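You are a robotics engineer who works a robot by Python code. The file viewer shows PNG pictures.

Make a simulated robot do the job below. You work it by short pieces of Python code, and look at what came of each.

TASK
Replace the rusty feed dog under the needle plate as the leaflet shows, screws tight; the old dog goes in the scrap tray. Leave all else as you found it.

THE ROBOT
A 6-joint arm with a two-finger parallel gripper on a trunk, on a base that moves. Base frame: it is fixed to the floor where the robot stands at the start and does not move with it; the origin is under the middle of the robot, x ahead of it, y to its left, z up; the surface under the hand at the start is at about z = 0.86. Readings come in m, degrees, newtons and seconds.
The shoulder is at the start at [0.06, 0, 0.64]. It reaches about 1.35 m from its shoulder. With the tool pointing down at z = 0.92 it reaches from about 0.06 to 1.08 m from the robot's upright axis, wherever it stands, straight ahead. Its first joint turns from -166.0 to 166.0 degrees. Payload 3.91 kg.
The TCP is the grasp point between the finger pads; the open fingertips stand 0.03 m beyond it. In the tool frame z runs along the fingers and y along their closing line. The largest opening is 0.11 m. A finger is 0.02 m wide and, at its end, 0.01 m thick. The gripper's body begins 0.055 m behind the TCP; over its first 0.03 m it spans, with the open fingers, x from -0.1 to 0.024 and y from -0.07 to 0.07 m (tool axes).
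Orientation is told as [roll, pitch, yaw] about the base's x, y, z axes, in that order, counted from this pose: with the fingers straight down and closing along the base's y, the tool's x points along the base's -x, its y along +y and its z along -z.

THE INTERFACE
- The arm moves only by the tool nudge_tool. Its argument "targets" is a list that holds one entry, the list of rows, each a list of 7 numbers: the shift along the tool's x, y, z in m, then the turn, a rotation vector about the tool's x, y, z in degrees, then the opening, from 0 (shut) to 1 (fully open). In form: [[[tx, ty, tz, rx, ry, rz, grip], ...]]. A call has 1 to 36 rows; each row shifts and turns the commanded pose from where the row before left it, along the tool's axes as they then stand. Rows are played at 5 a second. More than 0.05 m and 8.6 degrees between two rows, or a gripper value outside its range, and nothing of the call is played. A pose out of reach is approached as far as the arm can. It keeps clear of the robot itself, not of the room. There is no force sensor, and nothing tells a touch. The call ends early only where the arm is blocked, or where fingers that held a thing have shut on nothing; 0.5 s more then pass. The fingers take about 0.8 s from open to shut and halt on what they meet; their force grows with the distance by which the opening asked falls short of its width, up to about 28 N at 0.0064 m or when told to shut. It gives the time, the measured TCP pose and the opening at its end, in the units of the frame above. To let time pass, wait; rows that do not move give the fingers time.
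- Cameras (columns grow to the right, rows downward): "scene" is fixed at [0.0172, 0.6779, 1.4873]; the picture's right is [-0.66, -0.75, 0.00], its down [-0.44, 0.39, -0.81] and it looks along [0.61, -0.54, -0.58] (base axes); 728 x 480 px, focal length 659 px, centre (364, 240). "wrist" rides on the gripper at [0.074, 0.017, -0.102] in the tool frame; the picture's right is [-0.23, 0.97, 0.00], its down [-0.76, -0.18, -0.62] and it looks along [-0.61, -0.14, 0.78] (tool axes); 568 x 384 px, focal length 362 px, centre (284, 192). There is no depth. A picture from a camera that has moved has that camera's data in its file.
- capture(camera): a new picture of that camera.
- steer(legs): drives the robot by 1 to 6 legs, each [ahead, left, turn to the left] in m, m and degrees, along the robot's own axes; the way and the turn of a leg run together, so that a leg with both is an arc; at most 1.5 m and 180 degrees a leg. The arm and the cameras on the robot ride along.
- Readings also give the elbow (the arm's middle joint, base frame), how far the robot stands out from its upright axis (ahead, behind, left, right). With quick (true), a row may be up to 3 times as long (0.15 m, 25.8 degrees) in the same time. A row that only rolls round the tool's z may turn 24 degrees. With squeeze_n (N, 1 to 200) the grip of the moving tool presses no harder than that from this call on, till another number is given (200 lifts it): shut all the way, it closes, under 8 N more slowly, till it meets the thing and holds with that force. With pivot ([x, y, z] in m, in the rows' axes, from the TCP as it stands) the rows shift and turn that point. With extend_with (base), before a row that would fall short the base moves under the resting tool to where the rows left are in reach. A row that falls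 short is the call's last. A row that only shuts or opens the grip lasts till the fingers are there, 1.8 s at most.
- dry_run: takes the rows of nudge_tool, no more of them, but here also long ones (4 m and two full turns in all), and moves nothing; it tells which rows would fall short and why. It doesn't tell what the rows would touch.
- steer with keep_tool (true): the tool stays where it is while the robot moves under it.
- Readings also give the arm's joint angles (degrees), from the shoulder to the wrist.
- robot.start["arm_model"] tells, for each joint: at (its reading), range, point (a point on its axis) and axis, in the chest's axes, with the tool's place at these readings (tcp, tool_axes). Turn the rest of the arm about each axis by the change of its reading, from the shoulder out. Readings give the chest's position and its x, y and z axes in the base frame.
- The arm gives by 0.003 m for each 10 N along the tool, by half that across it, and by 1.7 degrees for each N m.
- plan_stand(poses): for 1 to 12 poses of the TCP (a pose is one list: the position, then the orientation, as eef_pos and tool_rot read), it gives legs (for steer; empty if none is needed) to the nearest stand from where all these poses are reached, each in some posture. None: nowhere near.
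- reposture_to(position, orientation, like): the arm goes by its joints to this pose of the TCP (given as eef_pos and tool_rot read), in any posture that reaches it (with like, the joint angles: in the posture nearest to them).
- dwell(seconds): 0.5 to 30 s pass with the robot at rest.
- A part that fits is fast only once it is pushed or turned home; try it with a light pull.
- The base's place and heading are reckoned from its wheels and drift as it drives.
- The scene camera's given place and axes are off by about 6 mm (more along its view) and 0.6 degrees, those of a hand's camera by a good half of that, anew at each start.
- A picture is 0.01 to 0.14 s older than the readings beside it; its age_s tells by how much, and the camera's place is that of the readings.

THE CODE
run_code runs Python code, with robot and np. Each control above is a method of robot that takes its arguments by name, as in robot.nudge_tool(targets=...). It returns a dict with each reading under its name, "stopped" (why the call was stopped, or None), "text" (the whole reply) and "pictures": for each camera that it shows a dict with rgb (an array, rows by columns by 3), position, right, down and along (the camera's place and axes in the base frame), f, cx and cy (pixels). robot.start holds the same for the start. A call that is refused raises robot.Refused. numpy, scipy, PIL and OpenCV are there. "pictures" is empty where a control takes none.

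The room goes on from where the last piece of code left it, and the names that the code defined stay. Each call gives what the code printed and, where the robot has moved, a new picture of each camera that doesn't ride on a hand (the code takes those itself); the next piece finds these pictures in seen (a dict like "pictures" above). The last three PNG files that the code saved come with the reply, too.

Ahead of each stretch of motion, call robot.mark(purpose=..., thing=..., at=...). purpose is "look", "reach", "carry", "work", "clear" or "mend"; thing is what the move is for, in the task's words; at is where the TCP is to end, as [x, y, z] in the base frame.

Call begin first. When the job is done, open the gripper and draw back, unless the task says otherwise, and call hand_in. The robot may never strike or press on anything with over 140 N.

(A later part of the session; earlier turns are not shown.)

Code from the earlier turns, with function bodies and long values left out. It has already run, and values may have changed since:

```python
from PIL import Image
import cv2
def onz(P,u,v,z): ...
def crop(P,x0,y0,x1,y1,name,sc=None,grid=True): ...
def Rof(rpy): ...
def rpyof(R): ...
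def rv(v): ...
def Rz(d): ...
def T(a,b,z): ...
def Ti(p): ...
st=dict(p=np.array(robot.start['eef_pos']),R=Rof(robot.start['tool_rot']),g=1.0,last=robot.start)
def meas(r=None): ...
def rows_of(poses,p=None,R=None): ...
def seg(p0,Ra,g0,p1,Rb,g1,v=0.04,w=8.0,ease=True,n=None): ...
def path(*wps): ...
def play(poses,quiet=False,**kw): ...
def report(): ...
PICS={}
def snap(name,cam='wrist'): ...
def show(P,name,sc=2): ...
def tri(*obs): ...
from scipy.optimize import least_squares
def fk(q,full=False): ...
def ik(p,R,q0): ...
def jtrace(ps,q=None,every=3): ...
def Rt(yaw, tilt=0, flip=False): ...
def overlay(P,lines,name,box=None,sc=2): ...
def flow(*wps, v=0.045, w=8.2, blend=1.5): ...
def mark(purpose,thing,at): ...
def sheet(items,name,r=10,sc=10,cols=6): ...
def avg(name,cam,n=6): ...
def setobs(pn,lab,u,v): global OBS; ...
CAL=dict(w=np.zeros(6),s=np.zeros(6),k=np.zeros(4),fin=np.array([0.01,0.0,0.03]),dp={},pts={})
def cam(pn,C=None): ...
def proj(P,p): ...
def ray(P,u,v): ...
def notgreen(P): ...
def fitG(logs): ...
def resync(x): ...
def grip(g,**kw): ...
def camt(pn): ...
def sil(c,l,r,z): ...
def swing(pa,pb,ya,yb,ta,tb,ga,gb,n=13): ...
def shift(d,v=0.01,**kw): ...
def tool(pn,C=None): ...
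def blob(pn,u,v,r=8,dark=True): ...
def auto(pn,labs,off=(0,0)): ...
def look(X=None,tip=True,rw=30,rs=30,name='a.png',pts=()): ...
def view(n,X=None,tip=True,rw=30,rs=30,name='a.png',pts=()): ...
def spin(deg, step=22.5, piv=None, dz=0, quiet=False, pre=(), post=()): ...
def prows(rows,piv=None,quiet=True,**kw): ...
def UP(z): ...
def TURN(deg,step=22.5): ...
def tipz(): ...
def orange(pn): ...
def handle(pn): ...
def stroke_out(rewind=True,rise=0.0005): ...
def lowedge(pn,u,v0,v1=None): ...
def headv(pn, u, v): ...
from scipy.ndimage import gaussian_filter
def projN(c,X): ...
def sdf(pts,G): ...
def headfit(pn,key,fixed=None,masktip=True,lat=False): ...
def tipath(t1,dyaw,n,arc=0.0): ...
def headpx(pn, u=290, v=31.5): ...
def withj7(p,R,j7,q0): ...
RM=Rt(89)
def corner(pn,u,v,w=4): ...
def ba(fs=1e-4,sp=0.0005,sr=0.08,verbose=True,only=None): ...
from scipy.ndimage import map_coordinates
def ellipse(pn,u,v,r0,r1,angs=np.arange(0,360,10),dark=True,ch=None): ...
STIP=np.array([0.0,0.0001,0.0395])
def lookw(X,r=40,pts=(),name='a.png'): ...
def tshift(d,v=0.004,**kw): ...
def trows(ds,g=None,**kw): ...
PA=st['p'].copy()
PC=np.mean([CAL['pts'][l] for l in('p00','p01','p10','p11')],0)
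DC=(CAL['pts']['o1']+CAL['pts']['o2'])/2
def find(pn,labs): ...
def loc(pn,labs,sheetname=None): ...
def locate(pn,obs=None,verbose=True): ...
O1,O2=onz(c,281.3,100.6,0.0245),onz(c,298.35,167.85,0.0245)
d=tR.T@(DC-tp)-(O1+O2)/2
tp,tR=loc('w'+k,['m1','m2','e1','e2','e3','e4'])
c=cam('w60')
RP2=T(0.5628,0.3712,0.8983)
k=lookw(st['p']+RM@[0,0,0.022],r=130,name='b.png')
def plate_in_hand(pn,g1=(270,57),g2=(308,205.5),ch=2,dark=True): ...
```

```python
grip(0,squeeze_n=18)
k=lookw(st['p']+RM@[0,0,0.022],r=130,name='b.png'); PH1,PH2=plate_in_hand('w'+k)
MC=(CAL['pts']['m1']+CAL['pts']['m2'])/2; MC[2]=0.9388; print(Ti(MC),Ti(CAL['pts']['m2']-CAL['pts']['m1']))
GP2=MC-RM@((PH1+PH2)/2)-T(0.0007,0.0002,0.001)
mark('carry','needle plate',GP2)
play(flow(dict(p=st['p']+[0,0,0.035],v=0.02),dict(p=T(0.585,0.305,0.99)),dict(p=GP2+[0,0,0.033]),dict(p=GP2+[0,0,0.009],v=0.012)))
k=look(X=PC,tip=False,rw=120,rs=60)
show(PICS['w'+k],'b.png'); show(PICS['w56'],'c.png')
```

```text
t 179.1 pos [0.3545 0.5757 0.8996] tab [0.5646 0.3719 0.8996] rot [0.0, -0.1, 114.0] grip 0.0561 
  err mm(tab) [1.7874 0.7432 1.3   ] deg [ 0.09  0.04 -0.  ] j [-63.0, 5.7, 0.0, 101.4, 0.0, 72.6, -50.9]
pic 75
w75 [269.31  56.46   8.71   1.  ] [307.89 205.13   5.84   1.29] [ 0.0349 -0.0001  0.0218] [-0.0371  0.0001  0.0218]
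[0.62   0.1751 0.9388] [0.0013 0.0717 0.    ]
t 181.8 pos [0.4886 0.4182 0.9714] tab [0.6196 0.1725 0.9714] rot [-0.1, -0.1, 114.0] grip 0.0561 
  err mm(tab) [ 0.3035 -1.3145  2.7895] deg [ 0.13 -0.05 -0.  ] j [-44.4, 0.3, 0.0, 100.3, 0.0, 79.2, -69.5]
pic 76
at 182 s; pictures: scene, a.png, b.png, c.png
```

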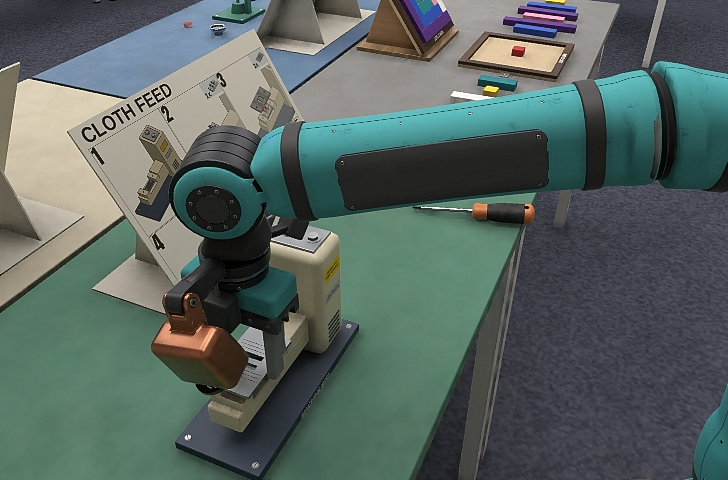

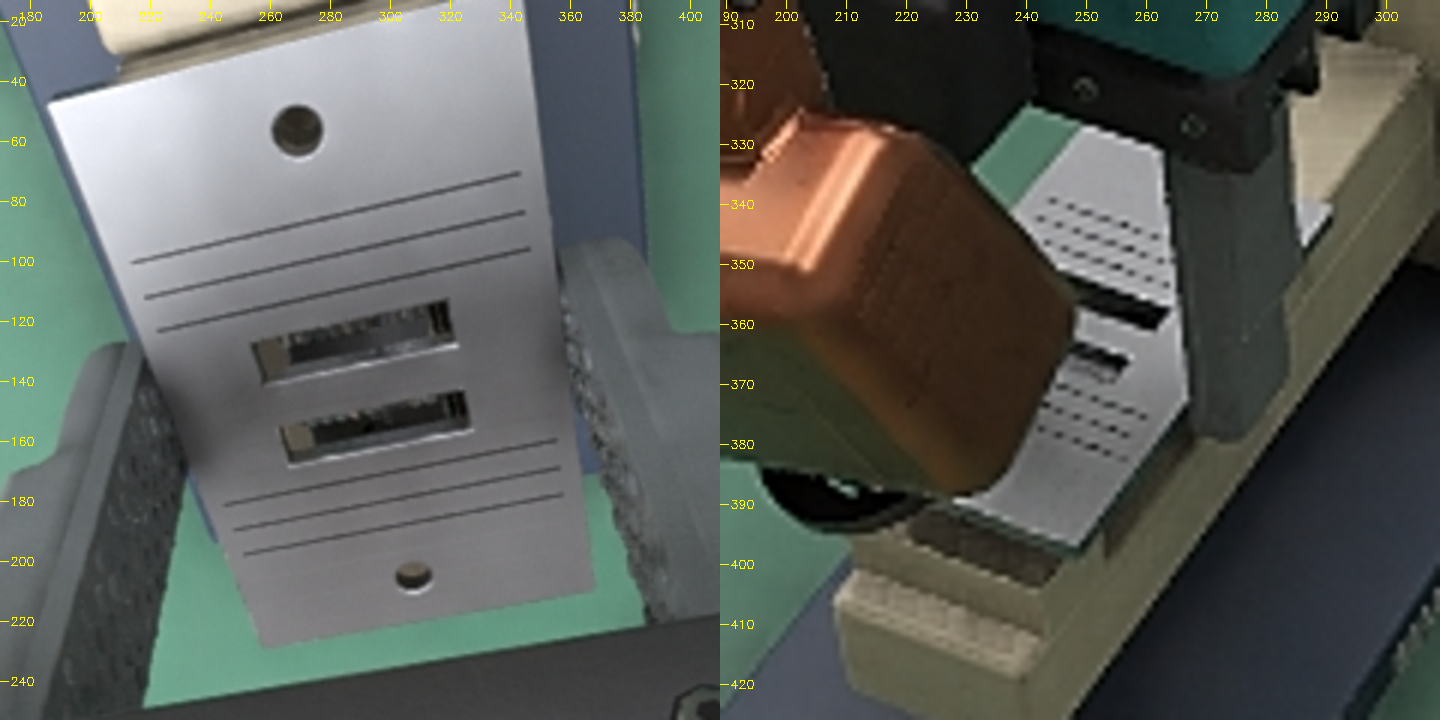

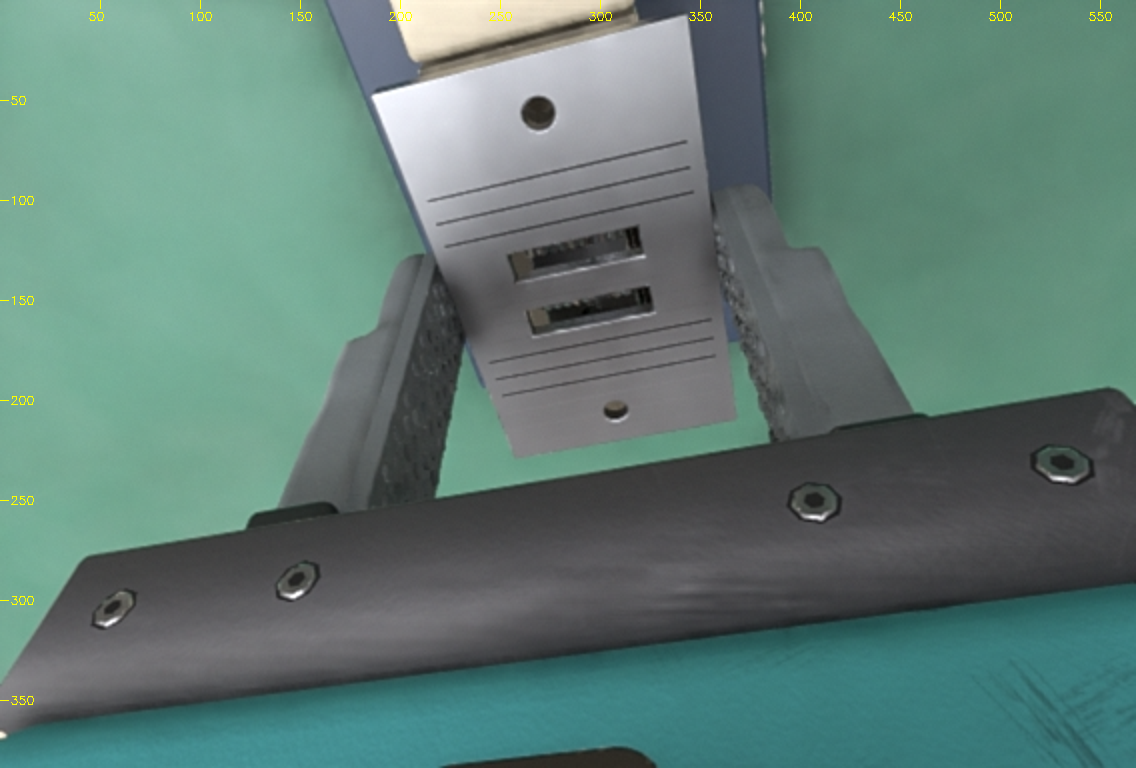

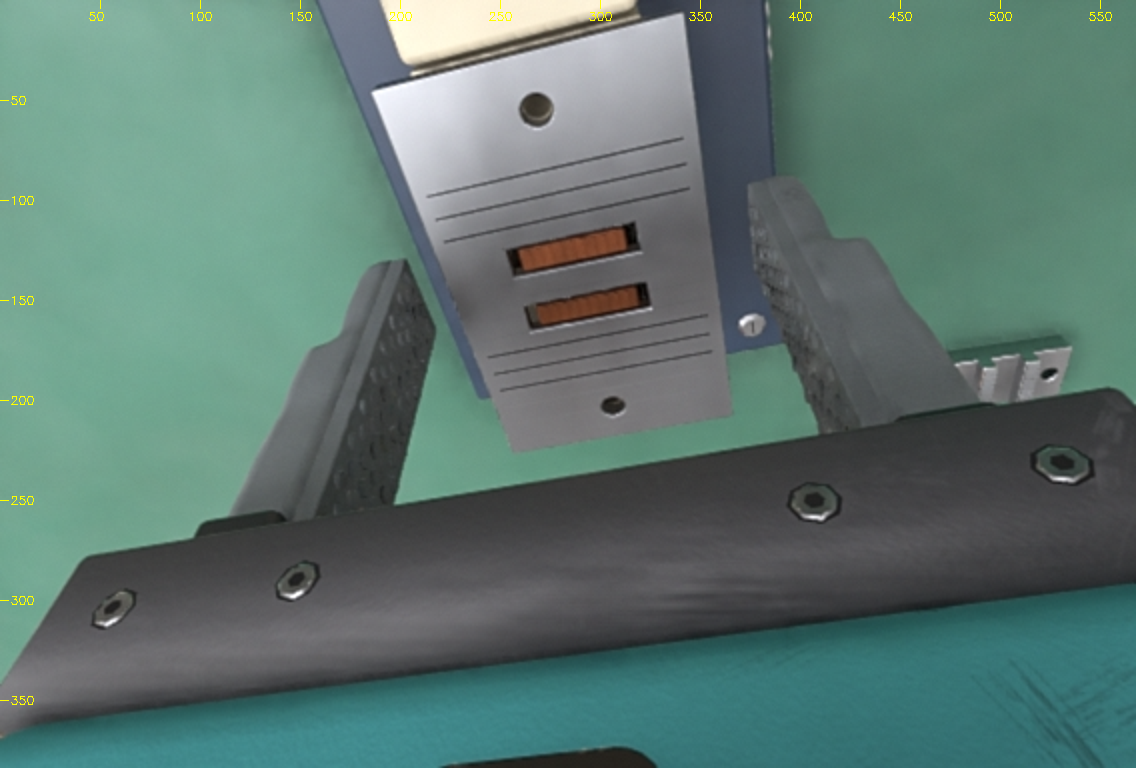

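```python
def armedges(pn,z):
    # left, right and front edge of the arm's top in tool axes, on the plane at tool depth z
    c=camt(pn); g=PICS[pn]['rgb'][...,0].astype(float); out=[]
    def edge(P,sgn):
        uv=projN(c,P); ok=uv[:,1]>0.6; pr=map_coordinates(g,[uv[:,1]-.5,uv[:,0]-.5],order=3,mode='nearest')
        hi=np.median(pr[ok][:8]); lo=pr[ok].min(); i=np.where((pr<(hi+lo)/2)&ok)[0][0]; return P[i]
    s=np.arange(0,0.008,0.00003)
    L=np.mean([edge(np.c_[x+0*s,-0.017-s,z+0*s],1)[1] for x in np.arange(0.050,0.0535,0.0005)])
    F=np.mean([edge(np.c_[0.051-s,y+0*s,z+0*s],1)[0] for y in np.arange(-0.015,0.012,0.001)])
    Rr=np.mean([edge(np.c_[x+0*s,0.017+s,z+0*s],1)[1] for x in np.arange(F+0.0012,F+0.002,0.0002)])
    return np.array([L,Rr,F])*1000
A,B=plate_in_hand('w56',(268.3,54.7),(306.5,202.5),ch=2)
e56=armedges('w56',A[2]); print(e56, 'rel hole1', e56-np.array([A[1],A[1],A[0]])*1000)
A2,B2=plate_in_hand('w76',(269.3,56.4),(307.9,205.1))
for dz in (0.008,0.009,0.010):
    e=armedges('w76',PH1[2]+dz); print(dz,e,'rel hole1',e-np.array([PH1[1],PH1[1],PH1[0]])*1000)
sheet([('s76','p01',248,397.5),('s76','p00',291,340.5),('s3','p01',248.3,404),('s3','p00',290.5,347.2)],'c.png',cols=4,r=10,sc=14)
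for l in('p01','p00'): print(proj(cam('s3'),CAL['pts'][l]+[0,0,0.009])-proj(cam('s3'),CAL['pts'][l]),proj(cam('s3'),CAL['pts'][l]+T(0,0.001,0))-proj(cam('s3'),CAL['pts'][l]))
```

```text
w56 [268.28  54.93   8.55   1.  ] [306.47 202.84   5.85   1.34] [ 0.035  -0.0005  0.0236] [-0.037  -0.0005  0.0236]
numpy/_core/fromnumeric.py:3860: RuntimeWarning: Mean of empty slice.
  return _methods._mean(a, axis=axis, dtype=dtype,
numpy/_core/_methods.py:144: RuntimeWarning: invalid value encountered in scalar divide
  ret = ret.dtype.type(ret / rcount)
Traceback (most recent call last):
  File "code71", line 14, in <module>
    e56=armedges('w56',A[2]); print(e56, 'rel hole1', e56-np.array([A[1],A[1],A[0]])*1000)
  File "code71", line 11, in armedges
    Rr=np.mean([edge(np.c_[x+0*s,0.017+s,z+0*s],1)[1] for x in np.arange(F+0.0012,F+0.002,0.0002)])
                ~~~~^^^^^^^^^^^^^^^^^^^^^^^^^^^^^^
  File "code71", line 7, in edge
    hi=np.median(pr[ok][:8]); lo=pr[ok].min(); i=np.where((pr<(hi+lo)/2)&ok)[0][0]; return P[i]
                                 ~~~~~~~~~~^^
ValueError: zero-size array to reduction operation minimum which has no identity
at 182 s; pictures: none, as the robot has not moved
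```

```python
def rect(pn,z,org,xr=(0.004,0.030),yr=(-0.03,0.03),res=0.00005):
    c=camt(pn); X,Y=np.meshgrid(np.arange(xr[1],xr[0],-res),np.arange(*yr,res),indexing='ij'); P=np.c_[X.ravel()+org[0],Y.ravel()+org[1],np.full(X.size,z)]
    uv=projN(c,P).reshape(*X.shape,2).astype(np.float32)-.5; return cv2.remap(PICS[pn]['rgb'],uv[...,0],uv[...,1],cv2.INTER_CUBIC),X[:,0],Y[0]
def armedges(pn,z,org):
    im,xs,ys=rect(pn,z,org); g=gaussian_filter(im[...,0].astype(float),3)
    col=g[:,(ys>-0.016)&(ys<0.012)].mean(1); d=-np.gradient(col); m=(xs>0.0115)&(xs<0.0165); F=xs[m][d[m].argmax()]
    row=g[(xs>F+0.002)&(xs<F+0.0035)].mean(0); d=np.gradient(row); m=ys<-0.015; L=ys[m][d[m].argmax()]
    row=g[(xs>F+0.0008)&(xs<F+0.0016)].mean(0); d=np.gradient(row); m=ys>0.015; Rr=ys[m][d[m].argmin()]; m=ys<-0.015; L2=ys[m][d[m].argmax()]
    return (np.array([L,L2,Rr,F])*1000).round(2),im
e,i1=armedges('w56',A[2],A); print(e)
A2,B2=plate_in_hand('w76',(269.3,56.4),(307.9,205.1))
for dz in (0.008,0.010,0.009):
    e,i2=armedges('w76',PH1[2]+dz,PH1); print(dz,e)
Image.fromarray(np.vstack([i1,i2])).save('a.png')
sheet([('s76','p01',248,397.5),('s76','p00',291,340.5),('s3','p01',248.3,404),('s3','p00',290.5,347.2)],'c.png',cols=4,r=10,sc=14)
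for l in('p01','p00'): print(proj(cam('s3'),CAL['pts'][l]+[0,0,0.009])-proj(cam('s3'),CAL['pts'][l]),proj(cam('s3'),CAL['pts'][l]+T(0,0.001,0))-proj(cam('s3'),CAL['pts'][l]))
```

```text
[-20.6  -20.45  20.25  12.25]
w76 [269.25  56.63   8.5    0.99] [307.84 204.92   6.     1.28] [ 0.0348 -0.0002  0.0222] [-0.0372  0.0001  0.0222]
0.008 [-21.05 -21.    18.6   11.55]
0.01 [-21.6  -21.55  15.    12.  ]
0.009 [-21.35 -21.3   17.95  11.55]
[-0.8311 -5.7365] [-0.4981  0.6869]
[-0.4588 -5.6161] [-0.4114  0.5693]
at 182 s; pictures: a.png, c.png
```

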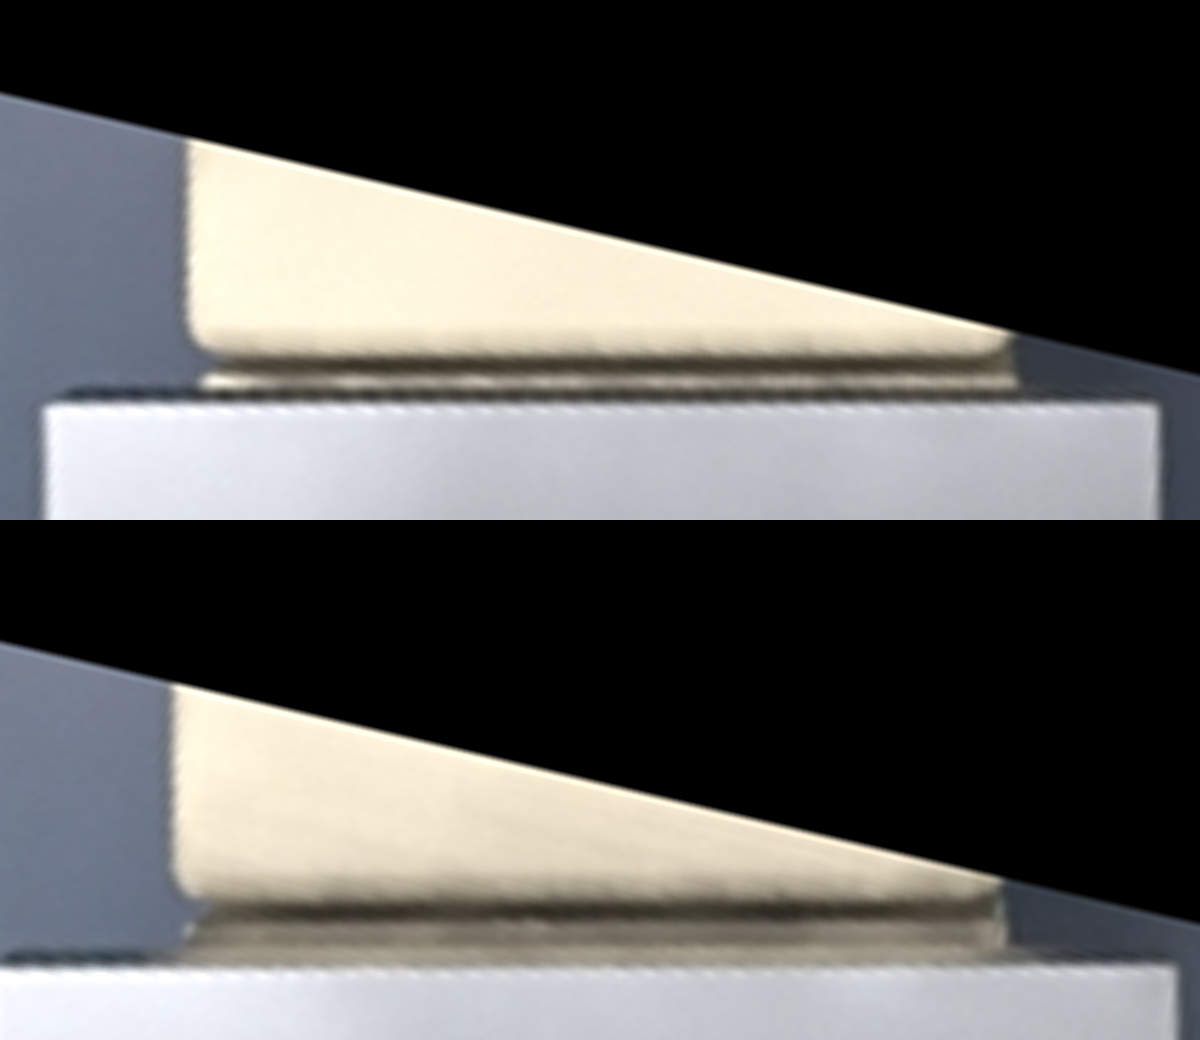

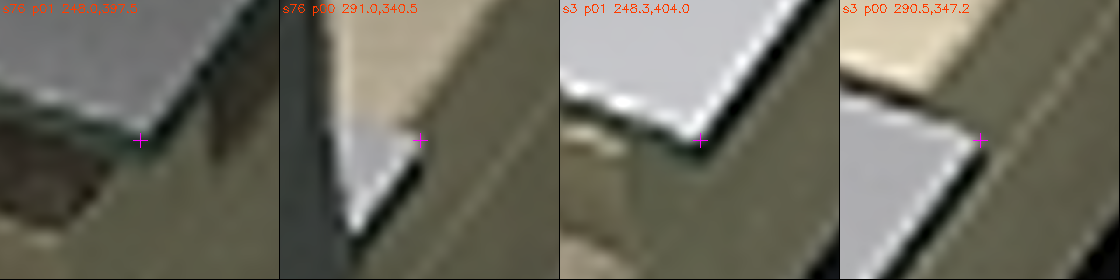

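```python
tshift([-0.0011,-0.0007,0.004])
k=look(X=PC,tip=False,rw=120,rs=60,name='b.png')
def edgeshift(i2):
    a=i1[300:375,150:260,0].astype(np.float32); r=cv2.matchTemplate(i2[240:435,90:320,0].astype(np.float32),a,cv2.TM_CCOEFF_NORMED); y,x=np.unravel_index(r.argmax(),r.shape); return np.array([-(y-60),x-60])*0.05,r.max()
print(edgeshift(i2))
e,i2=armedges('w'+k,PH1[2]+0.005,PH1); print(e,edgeshift(i2))
Image.fromarray(np.vstack([i1,i2])).save('a.png')
```

```text
t 182.7 pos [0.4878 0.4216 0.9654] tab [0.6203 0.1759 0.9654] rot [-0.1, -0.1, 114.0] grip 0.0561 
  err mm(tab) [0.2963 1.0175 0.7895] deg [ 0.13 -0.05 -0.  ] j [-44.6, 0.4, 0.0, 100.6, 0.0, 78.8, -69.4]
pic 77
(array([-1.25, -0.75]), np.float32(0.98710674))
[-20.8  -20.65  15.    12.95] (array([ 0.6, -0.2]), np.float32(0.992074))
at 183 s; pictures: scene, b.png, a.png
```

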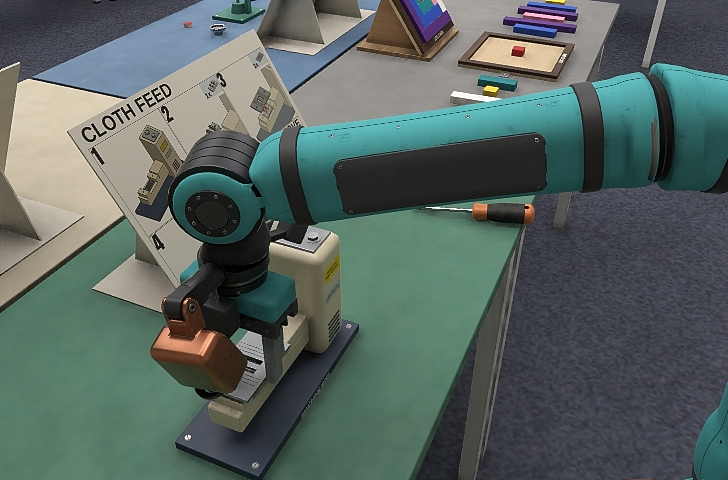

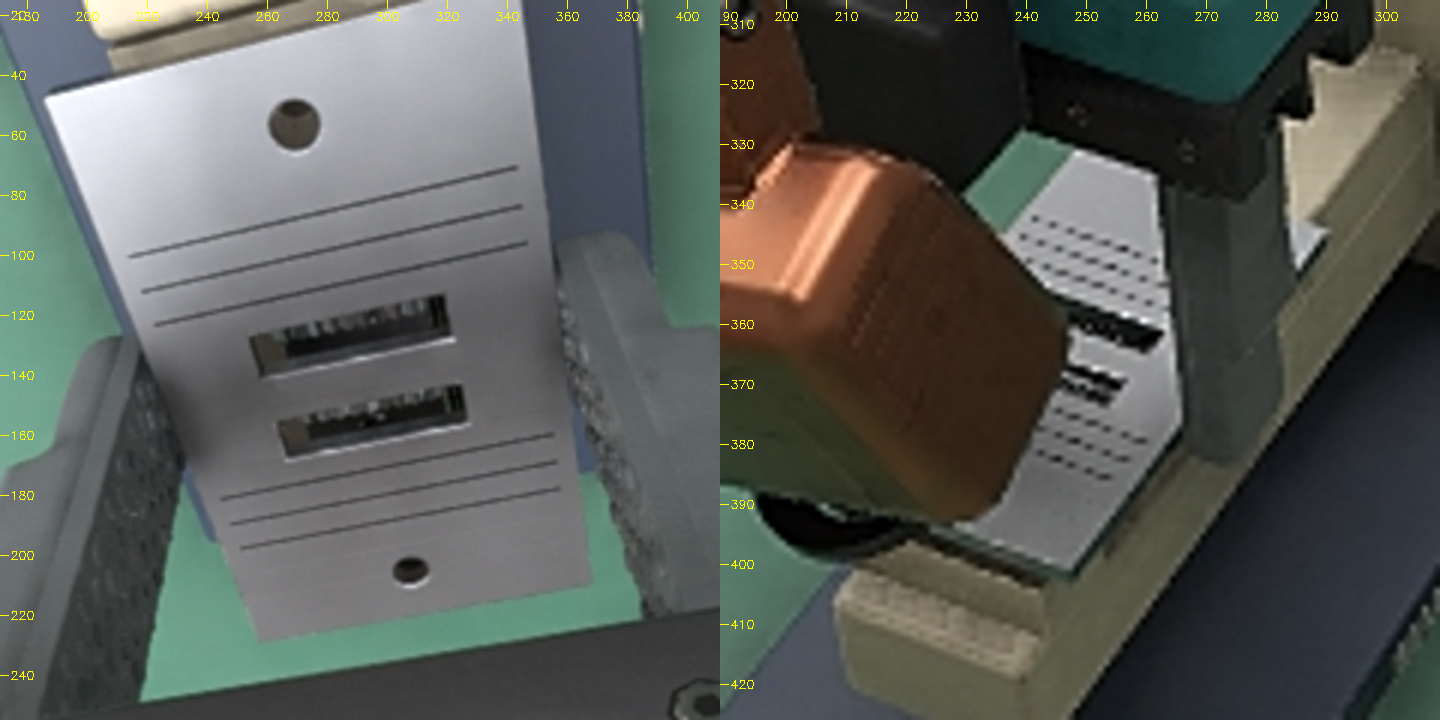

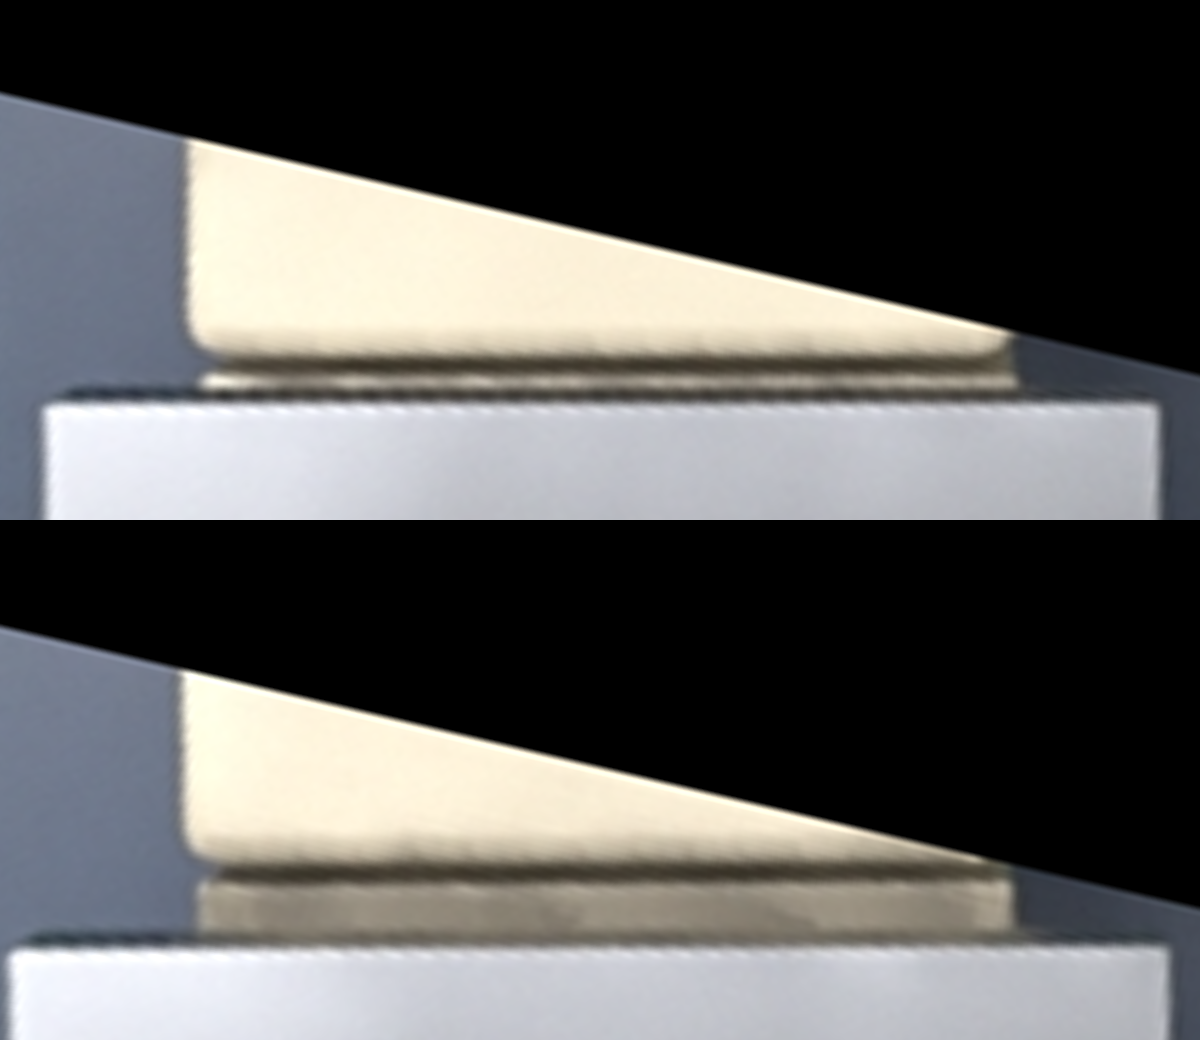

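```python
trows([[0.0004,-0.0001,0.001],[0,0,0.0025],[0,0,0.002]])
k=look(X=PC,tip=False,rw=120,rs=60,name='b.png')
A3,B3=plate_in_hand('w'+k,(269.3,56.4),(307.9,205.1))
e,i2=armedges('w'+k,A3[2],A3); print(e,edgeshift(i2))
sheet([('w56','h1',268.3,54.9),('w56','h2',306.5,202.8),('s3','p01',248.3,404),('s3','p00',290.5,347.2),('w'+k,'h1',269.3,56.5),('w'+k,'h2',307.9,205),('s'+k,'p01',248.3,404),('s'+k,'p00',290.5,347.2)],'a.png',cols=4,r=12,sc=14)
```

```text
t 183.6 pos [0.4889 0.4196 0.9611] tab [0.6204 0.1737 0.9611] rot [0.0, -0.1, 114.0] grip 0.0561 
  err mm(tab) [ 0.355  -0.8584  1.9895] deg [ 0.09  0.04 -0.  ] j [-44.5, 0.5, 0.0, 101.0, 0.0, 78.3, -69.4]
pic 78
w78 [269.29  56.67   8.6    1.01] [307.88 205.24   5.89   1.33] [ 0.0349 -0.0001  0.0218] [-0.0371  0.0001  0.0218]
[-20.65 -20.5   20.5   12.55] (array([ 0.25, -0.05]), np.float32(0.996814))
at 184 s; pictures: scene, b.png, a.png
```

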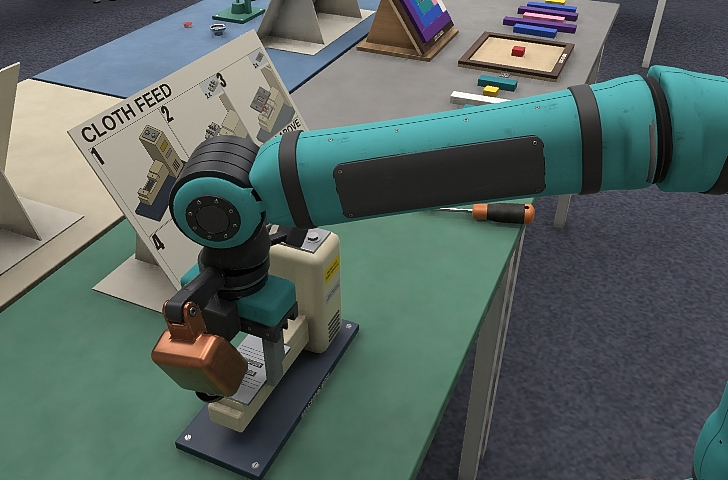

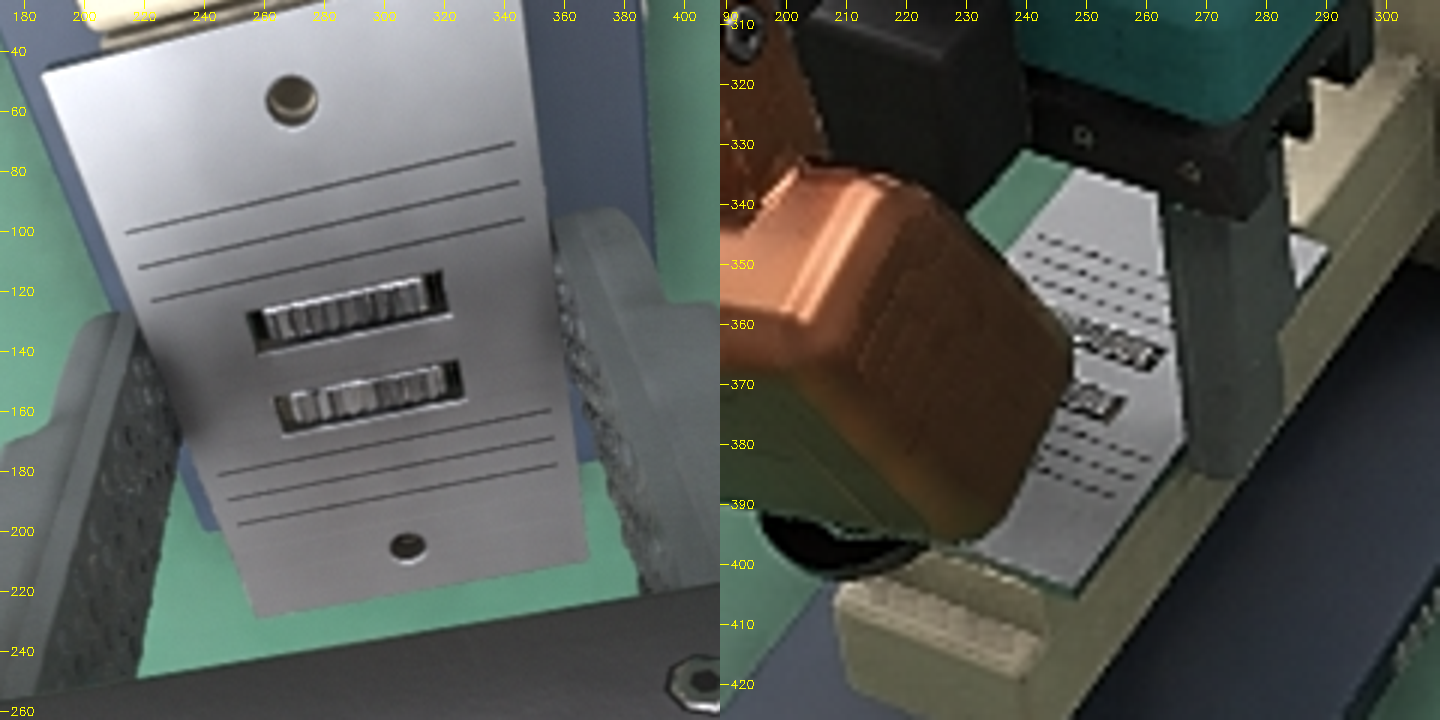

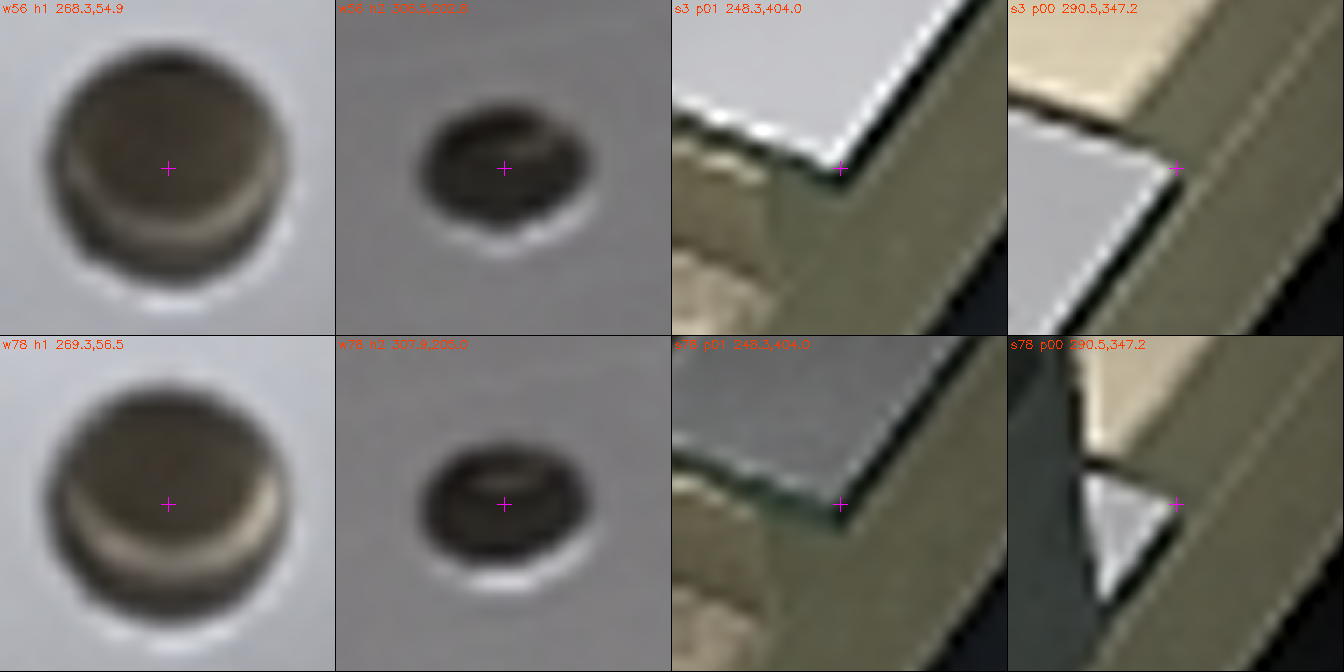

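```python
mark('clear','needle plate',st['p']+[0,0,0.03])
grip(0.62)
k=look(X=PC,tip=False,rw=120,rs=60,name='b.png')
A3,B3=plate_in_hand('w'+k,(269.3,56.4),(307.9,205.1))
e,i2=armedges('w'+k,A3[2],A3); print(e,edgeshift(i2))
c=camt('w'+k)
sheet([('w56','h1',268.3,54.9),('w56','h2',306.5,202.8),('s3','p01',248.3,404),('s3','p00',290.5,347.2),('w'+k,'h1',*proj(c,A3)),('w'+k,'h2',*proj(c,B3)),('s'+k,'p01',248.3,404),('s'+k,'p00',290.5,347.2)],'a.png',cols=4,r=12,sc=14)
```

```text
t 184.1 pos [0.4887 0.4191 0.9608] tab [0.62   0.1733 0.9608] rot [0.1, -0.1, 113.9] grip 0.0679 
  err mm(tab) [-0.0376 -1.227   1.6895] deg [ 0.05  0.13 -0.1 ] j [-44.5, 0.5, 0.0, 101.1, 0.0, 78.3, -69.4]
pic 79
w79 [268.27  58.18   8.7    1.01] [307.25 206.32   6.09   1.4 ] [ 0.0345 -0.0006  0.0215] [-0.0375 -0.0003  0.0215]
[-20.65 -20.45  20.8   12.55] (array([0.15, 0.  ]), np.float32(0.99573016))
at 184 s; pictures: scene, b.png, a.png
```

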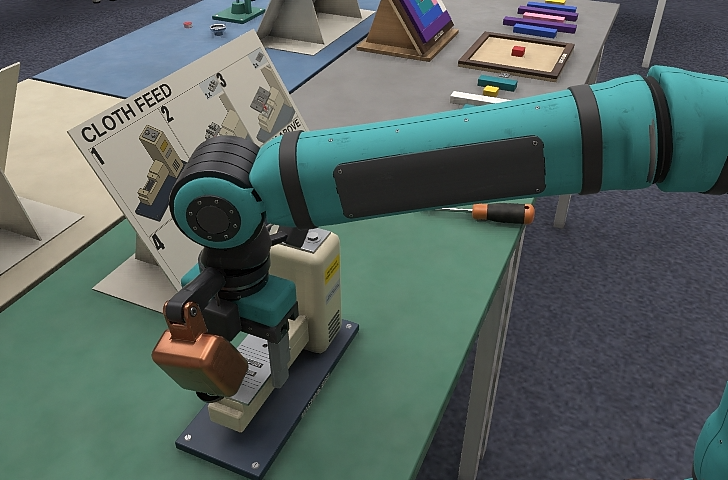

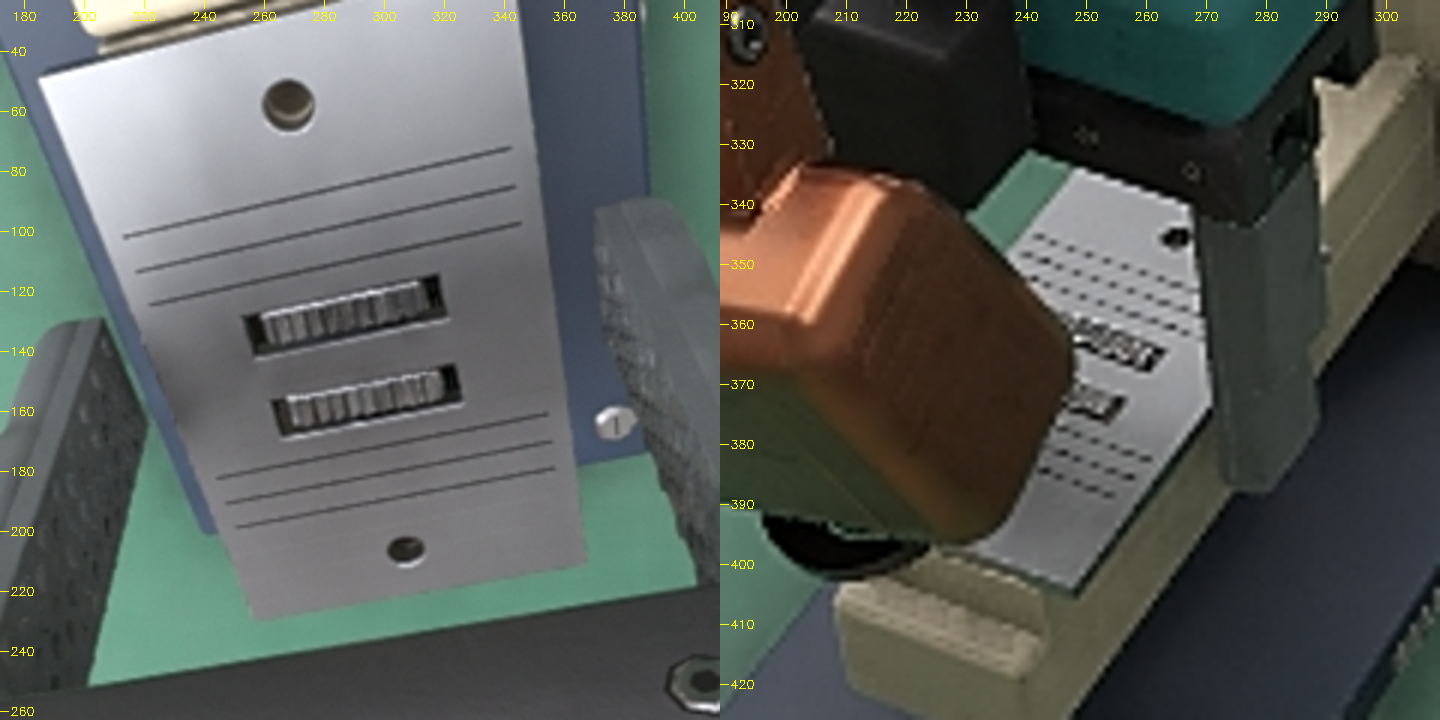

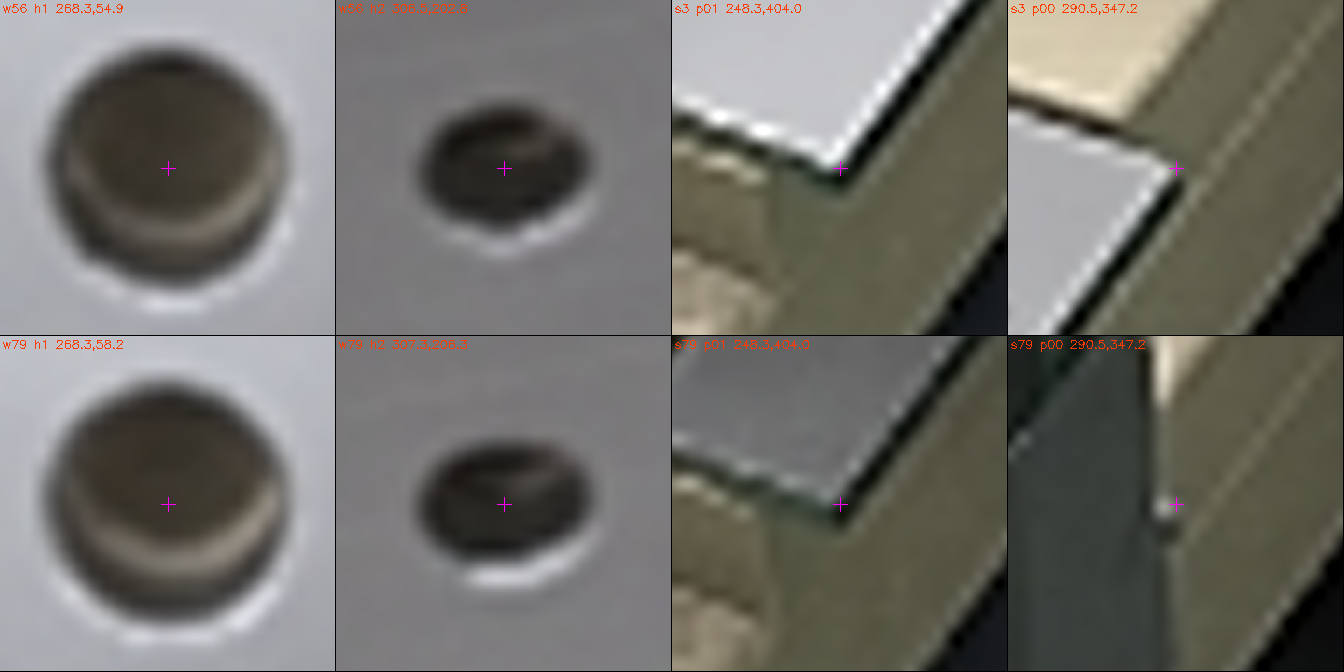

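```python
GA=PA+T(-0.0005,0,0); GA[2]=0.8995
mark('reach','inner screw',GA)
play(flow(dict(p=st['p']+[0,0,0.028],v=0.02),dict(p=T(0.585,0.31,0.98),g=0.3),dict(p=GA+[0,0,0.035],g=0.17),dict(p=GA+[0,0,0.008],v=0.015)))
def head_off(pn,z):
    c=camt(pn); u,v=proj(c,[0,0,z]); e=ellipse(pn,u,v,6.5,14,angs=np.arange(-20,201,10)); h=onz(c,*e[:2],z); print(pn,'head',e,h); return h
k=lookw(st['p']+RM@[0,0,0.033],r=35,pts=[st['p']+RM@[0,0,0.033]])
head_off('w40',0.0255);head_off('w49',0.0255);head_off('w47',0.0265);h=head_off('w'+k,0.033)
```

```text
t 186.7 pos [0.3285 0.6355 0.9116] tab [0.5663 0.4371 0.9116] rot [0.0, 0.0, 113.8] grip 0.018 
  err mm(tab) [ 2.2347 -0.4568  4.1   ] deg [ 0.   0.  -0.2] j [-67.2, 9.7, 0.0, 95.4, -0.1, 74.7, -46.6]
pt px [290.42 126.4 ]
pic 80
w40 head [291.56 134.48  10.69   0.99] [0.0001 0.0004 0.0255]
w49 head [290.47 134.13  10.55   1.03] [ 0.0004 -0.      0.0255]
w47 head [291.55 135.23  10.38   1.09] [-0.0008  0.0002  0.0265]
w80 head [292.5  129.2    9.96   1.07] [-0.0016  0.0006  0.033 ]
at 187 s; pictures: scene, a.png
```

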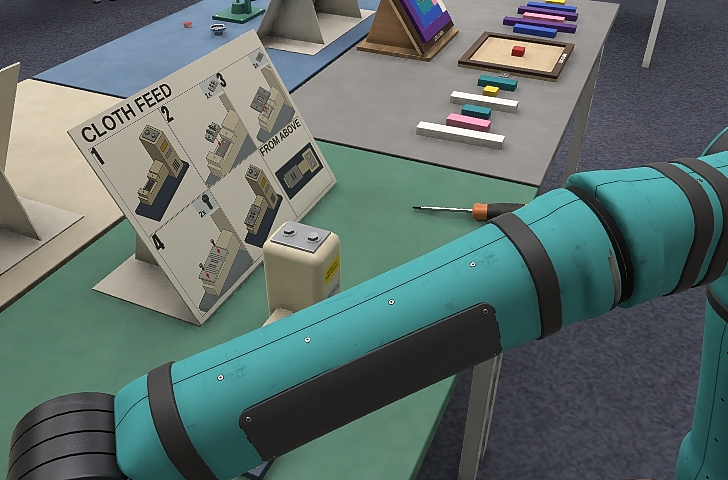

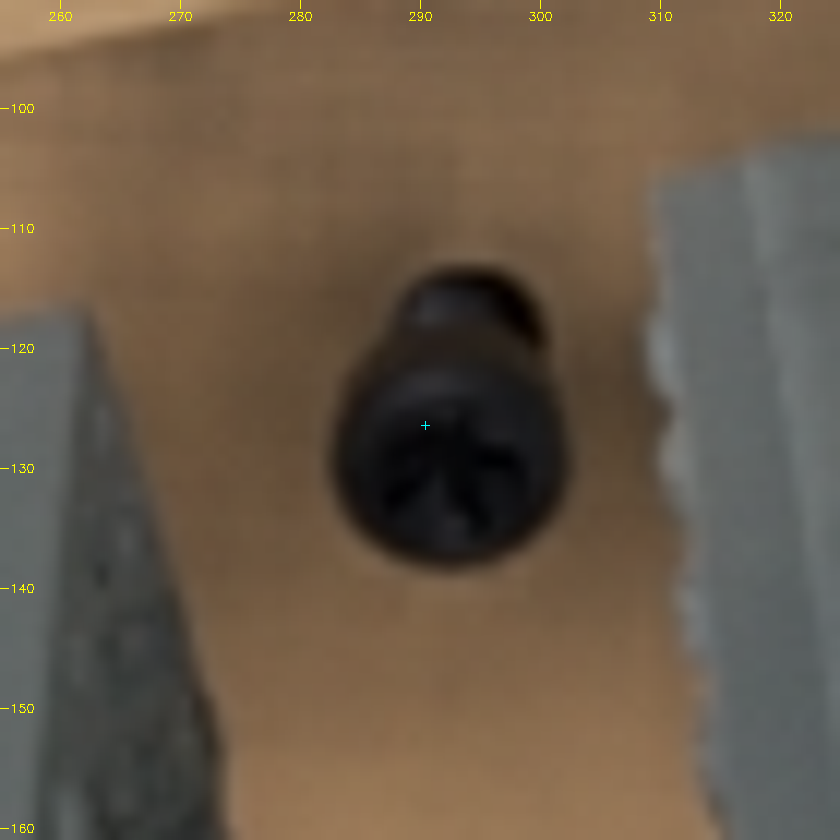

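```python
tshift([-0.0012,0.0009,0.008],v=0.005)
k=lookw(st['p']+RM@[0,0,0.025],r=35,name='c.png'); head_off('w'+k,0.025)
grip(0,squeeze_n=14)
H1=CAL['pts']['m1'].copy();H1[2]=0.9388;H2=CAL['pts']['m2'].copy();H2[2]=0.9388
BIAS=T(0.0006,0.0001,0.001)
I1=H1-RM@STIP-BIAS
mark('carry','inner screw',I1-[0,0,0.009])
if st['last']['grip_width']>0.007:
    play(flow(dict(p=st['p']+[0,0,0.009],v=0.005),dict(p=st['p']+[0,0,0.04],v=0.025),dict(p=T(0.59,0.30,0.998)),dict(p=I1+[0,0,0.025]),dict(p=I1+[0,0,0.011],v=0.012)))
    k=look(X=H1+[0,0,0.008],tip=False,rw=36,rs=30,pts=[H1,st['p']+RM@STIP]); show(PICS['w'+k],'b.png')
```

```text
t 187.7 pos [0.3254 0.6365 0.9008] tab [0.5639 0.4393 0.9008] rot [0.0, 0.0, 113.8] grip 0.018 
  err mm(tab) [0.7267 0.5441 1.3   ] deg [ 0.   0.  -0.2] j [-67.4, 9.9, 0.0, 96.1, 0.0, 73.8, -46.4]
pic 81
w81 head [288.34 135.45  10.27   1.03] [ 0.0003 -0.001   0.025 ]
t 188.5 pos [0.3253 0.636  0.9009] tab [0.5636 0.4389 0.9009] rot [0.1, 0.0, 113.8] grip 0.0079 
  err mm(tab) [0.4247 0.1332 1.4   ] deg [-0.04  0.09 -0.2 ] j [-67.4, 9.9, 0.0, 96.1, 0.0, 74.0, -46.5]
t 191.4 pos [0.5034 0.3886 0.9904] tab [0.6205 0.1394 0.9904] rot [0.2, 0.0, 113.8] grip 0.0079 
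  err mm(tab) [1.6582 0.2987 2.1   ] deg [-0.08  0.18 -0.2 ] j [-41.3, -0.7, 0.0, 99.4, 0.0, 81.3, -72.5]
pic 82
at 191 s; pictures: scene, c.png, a.png, b.png
```

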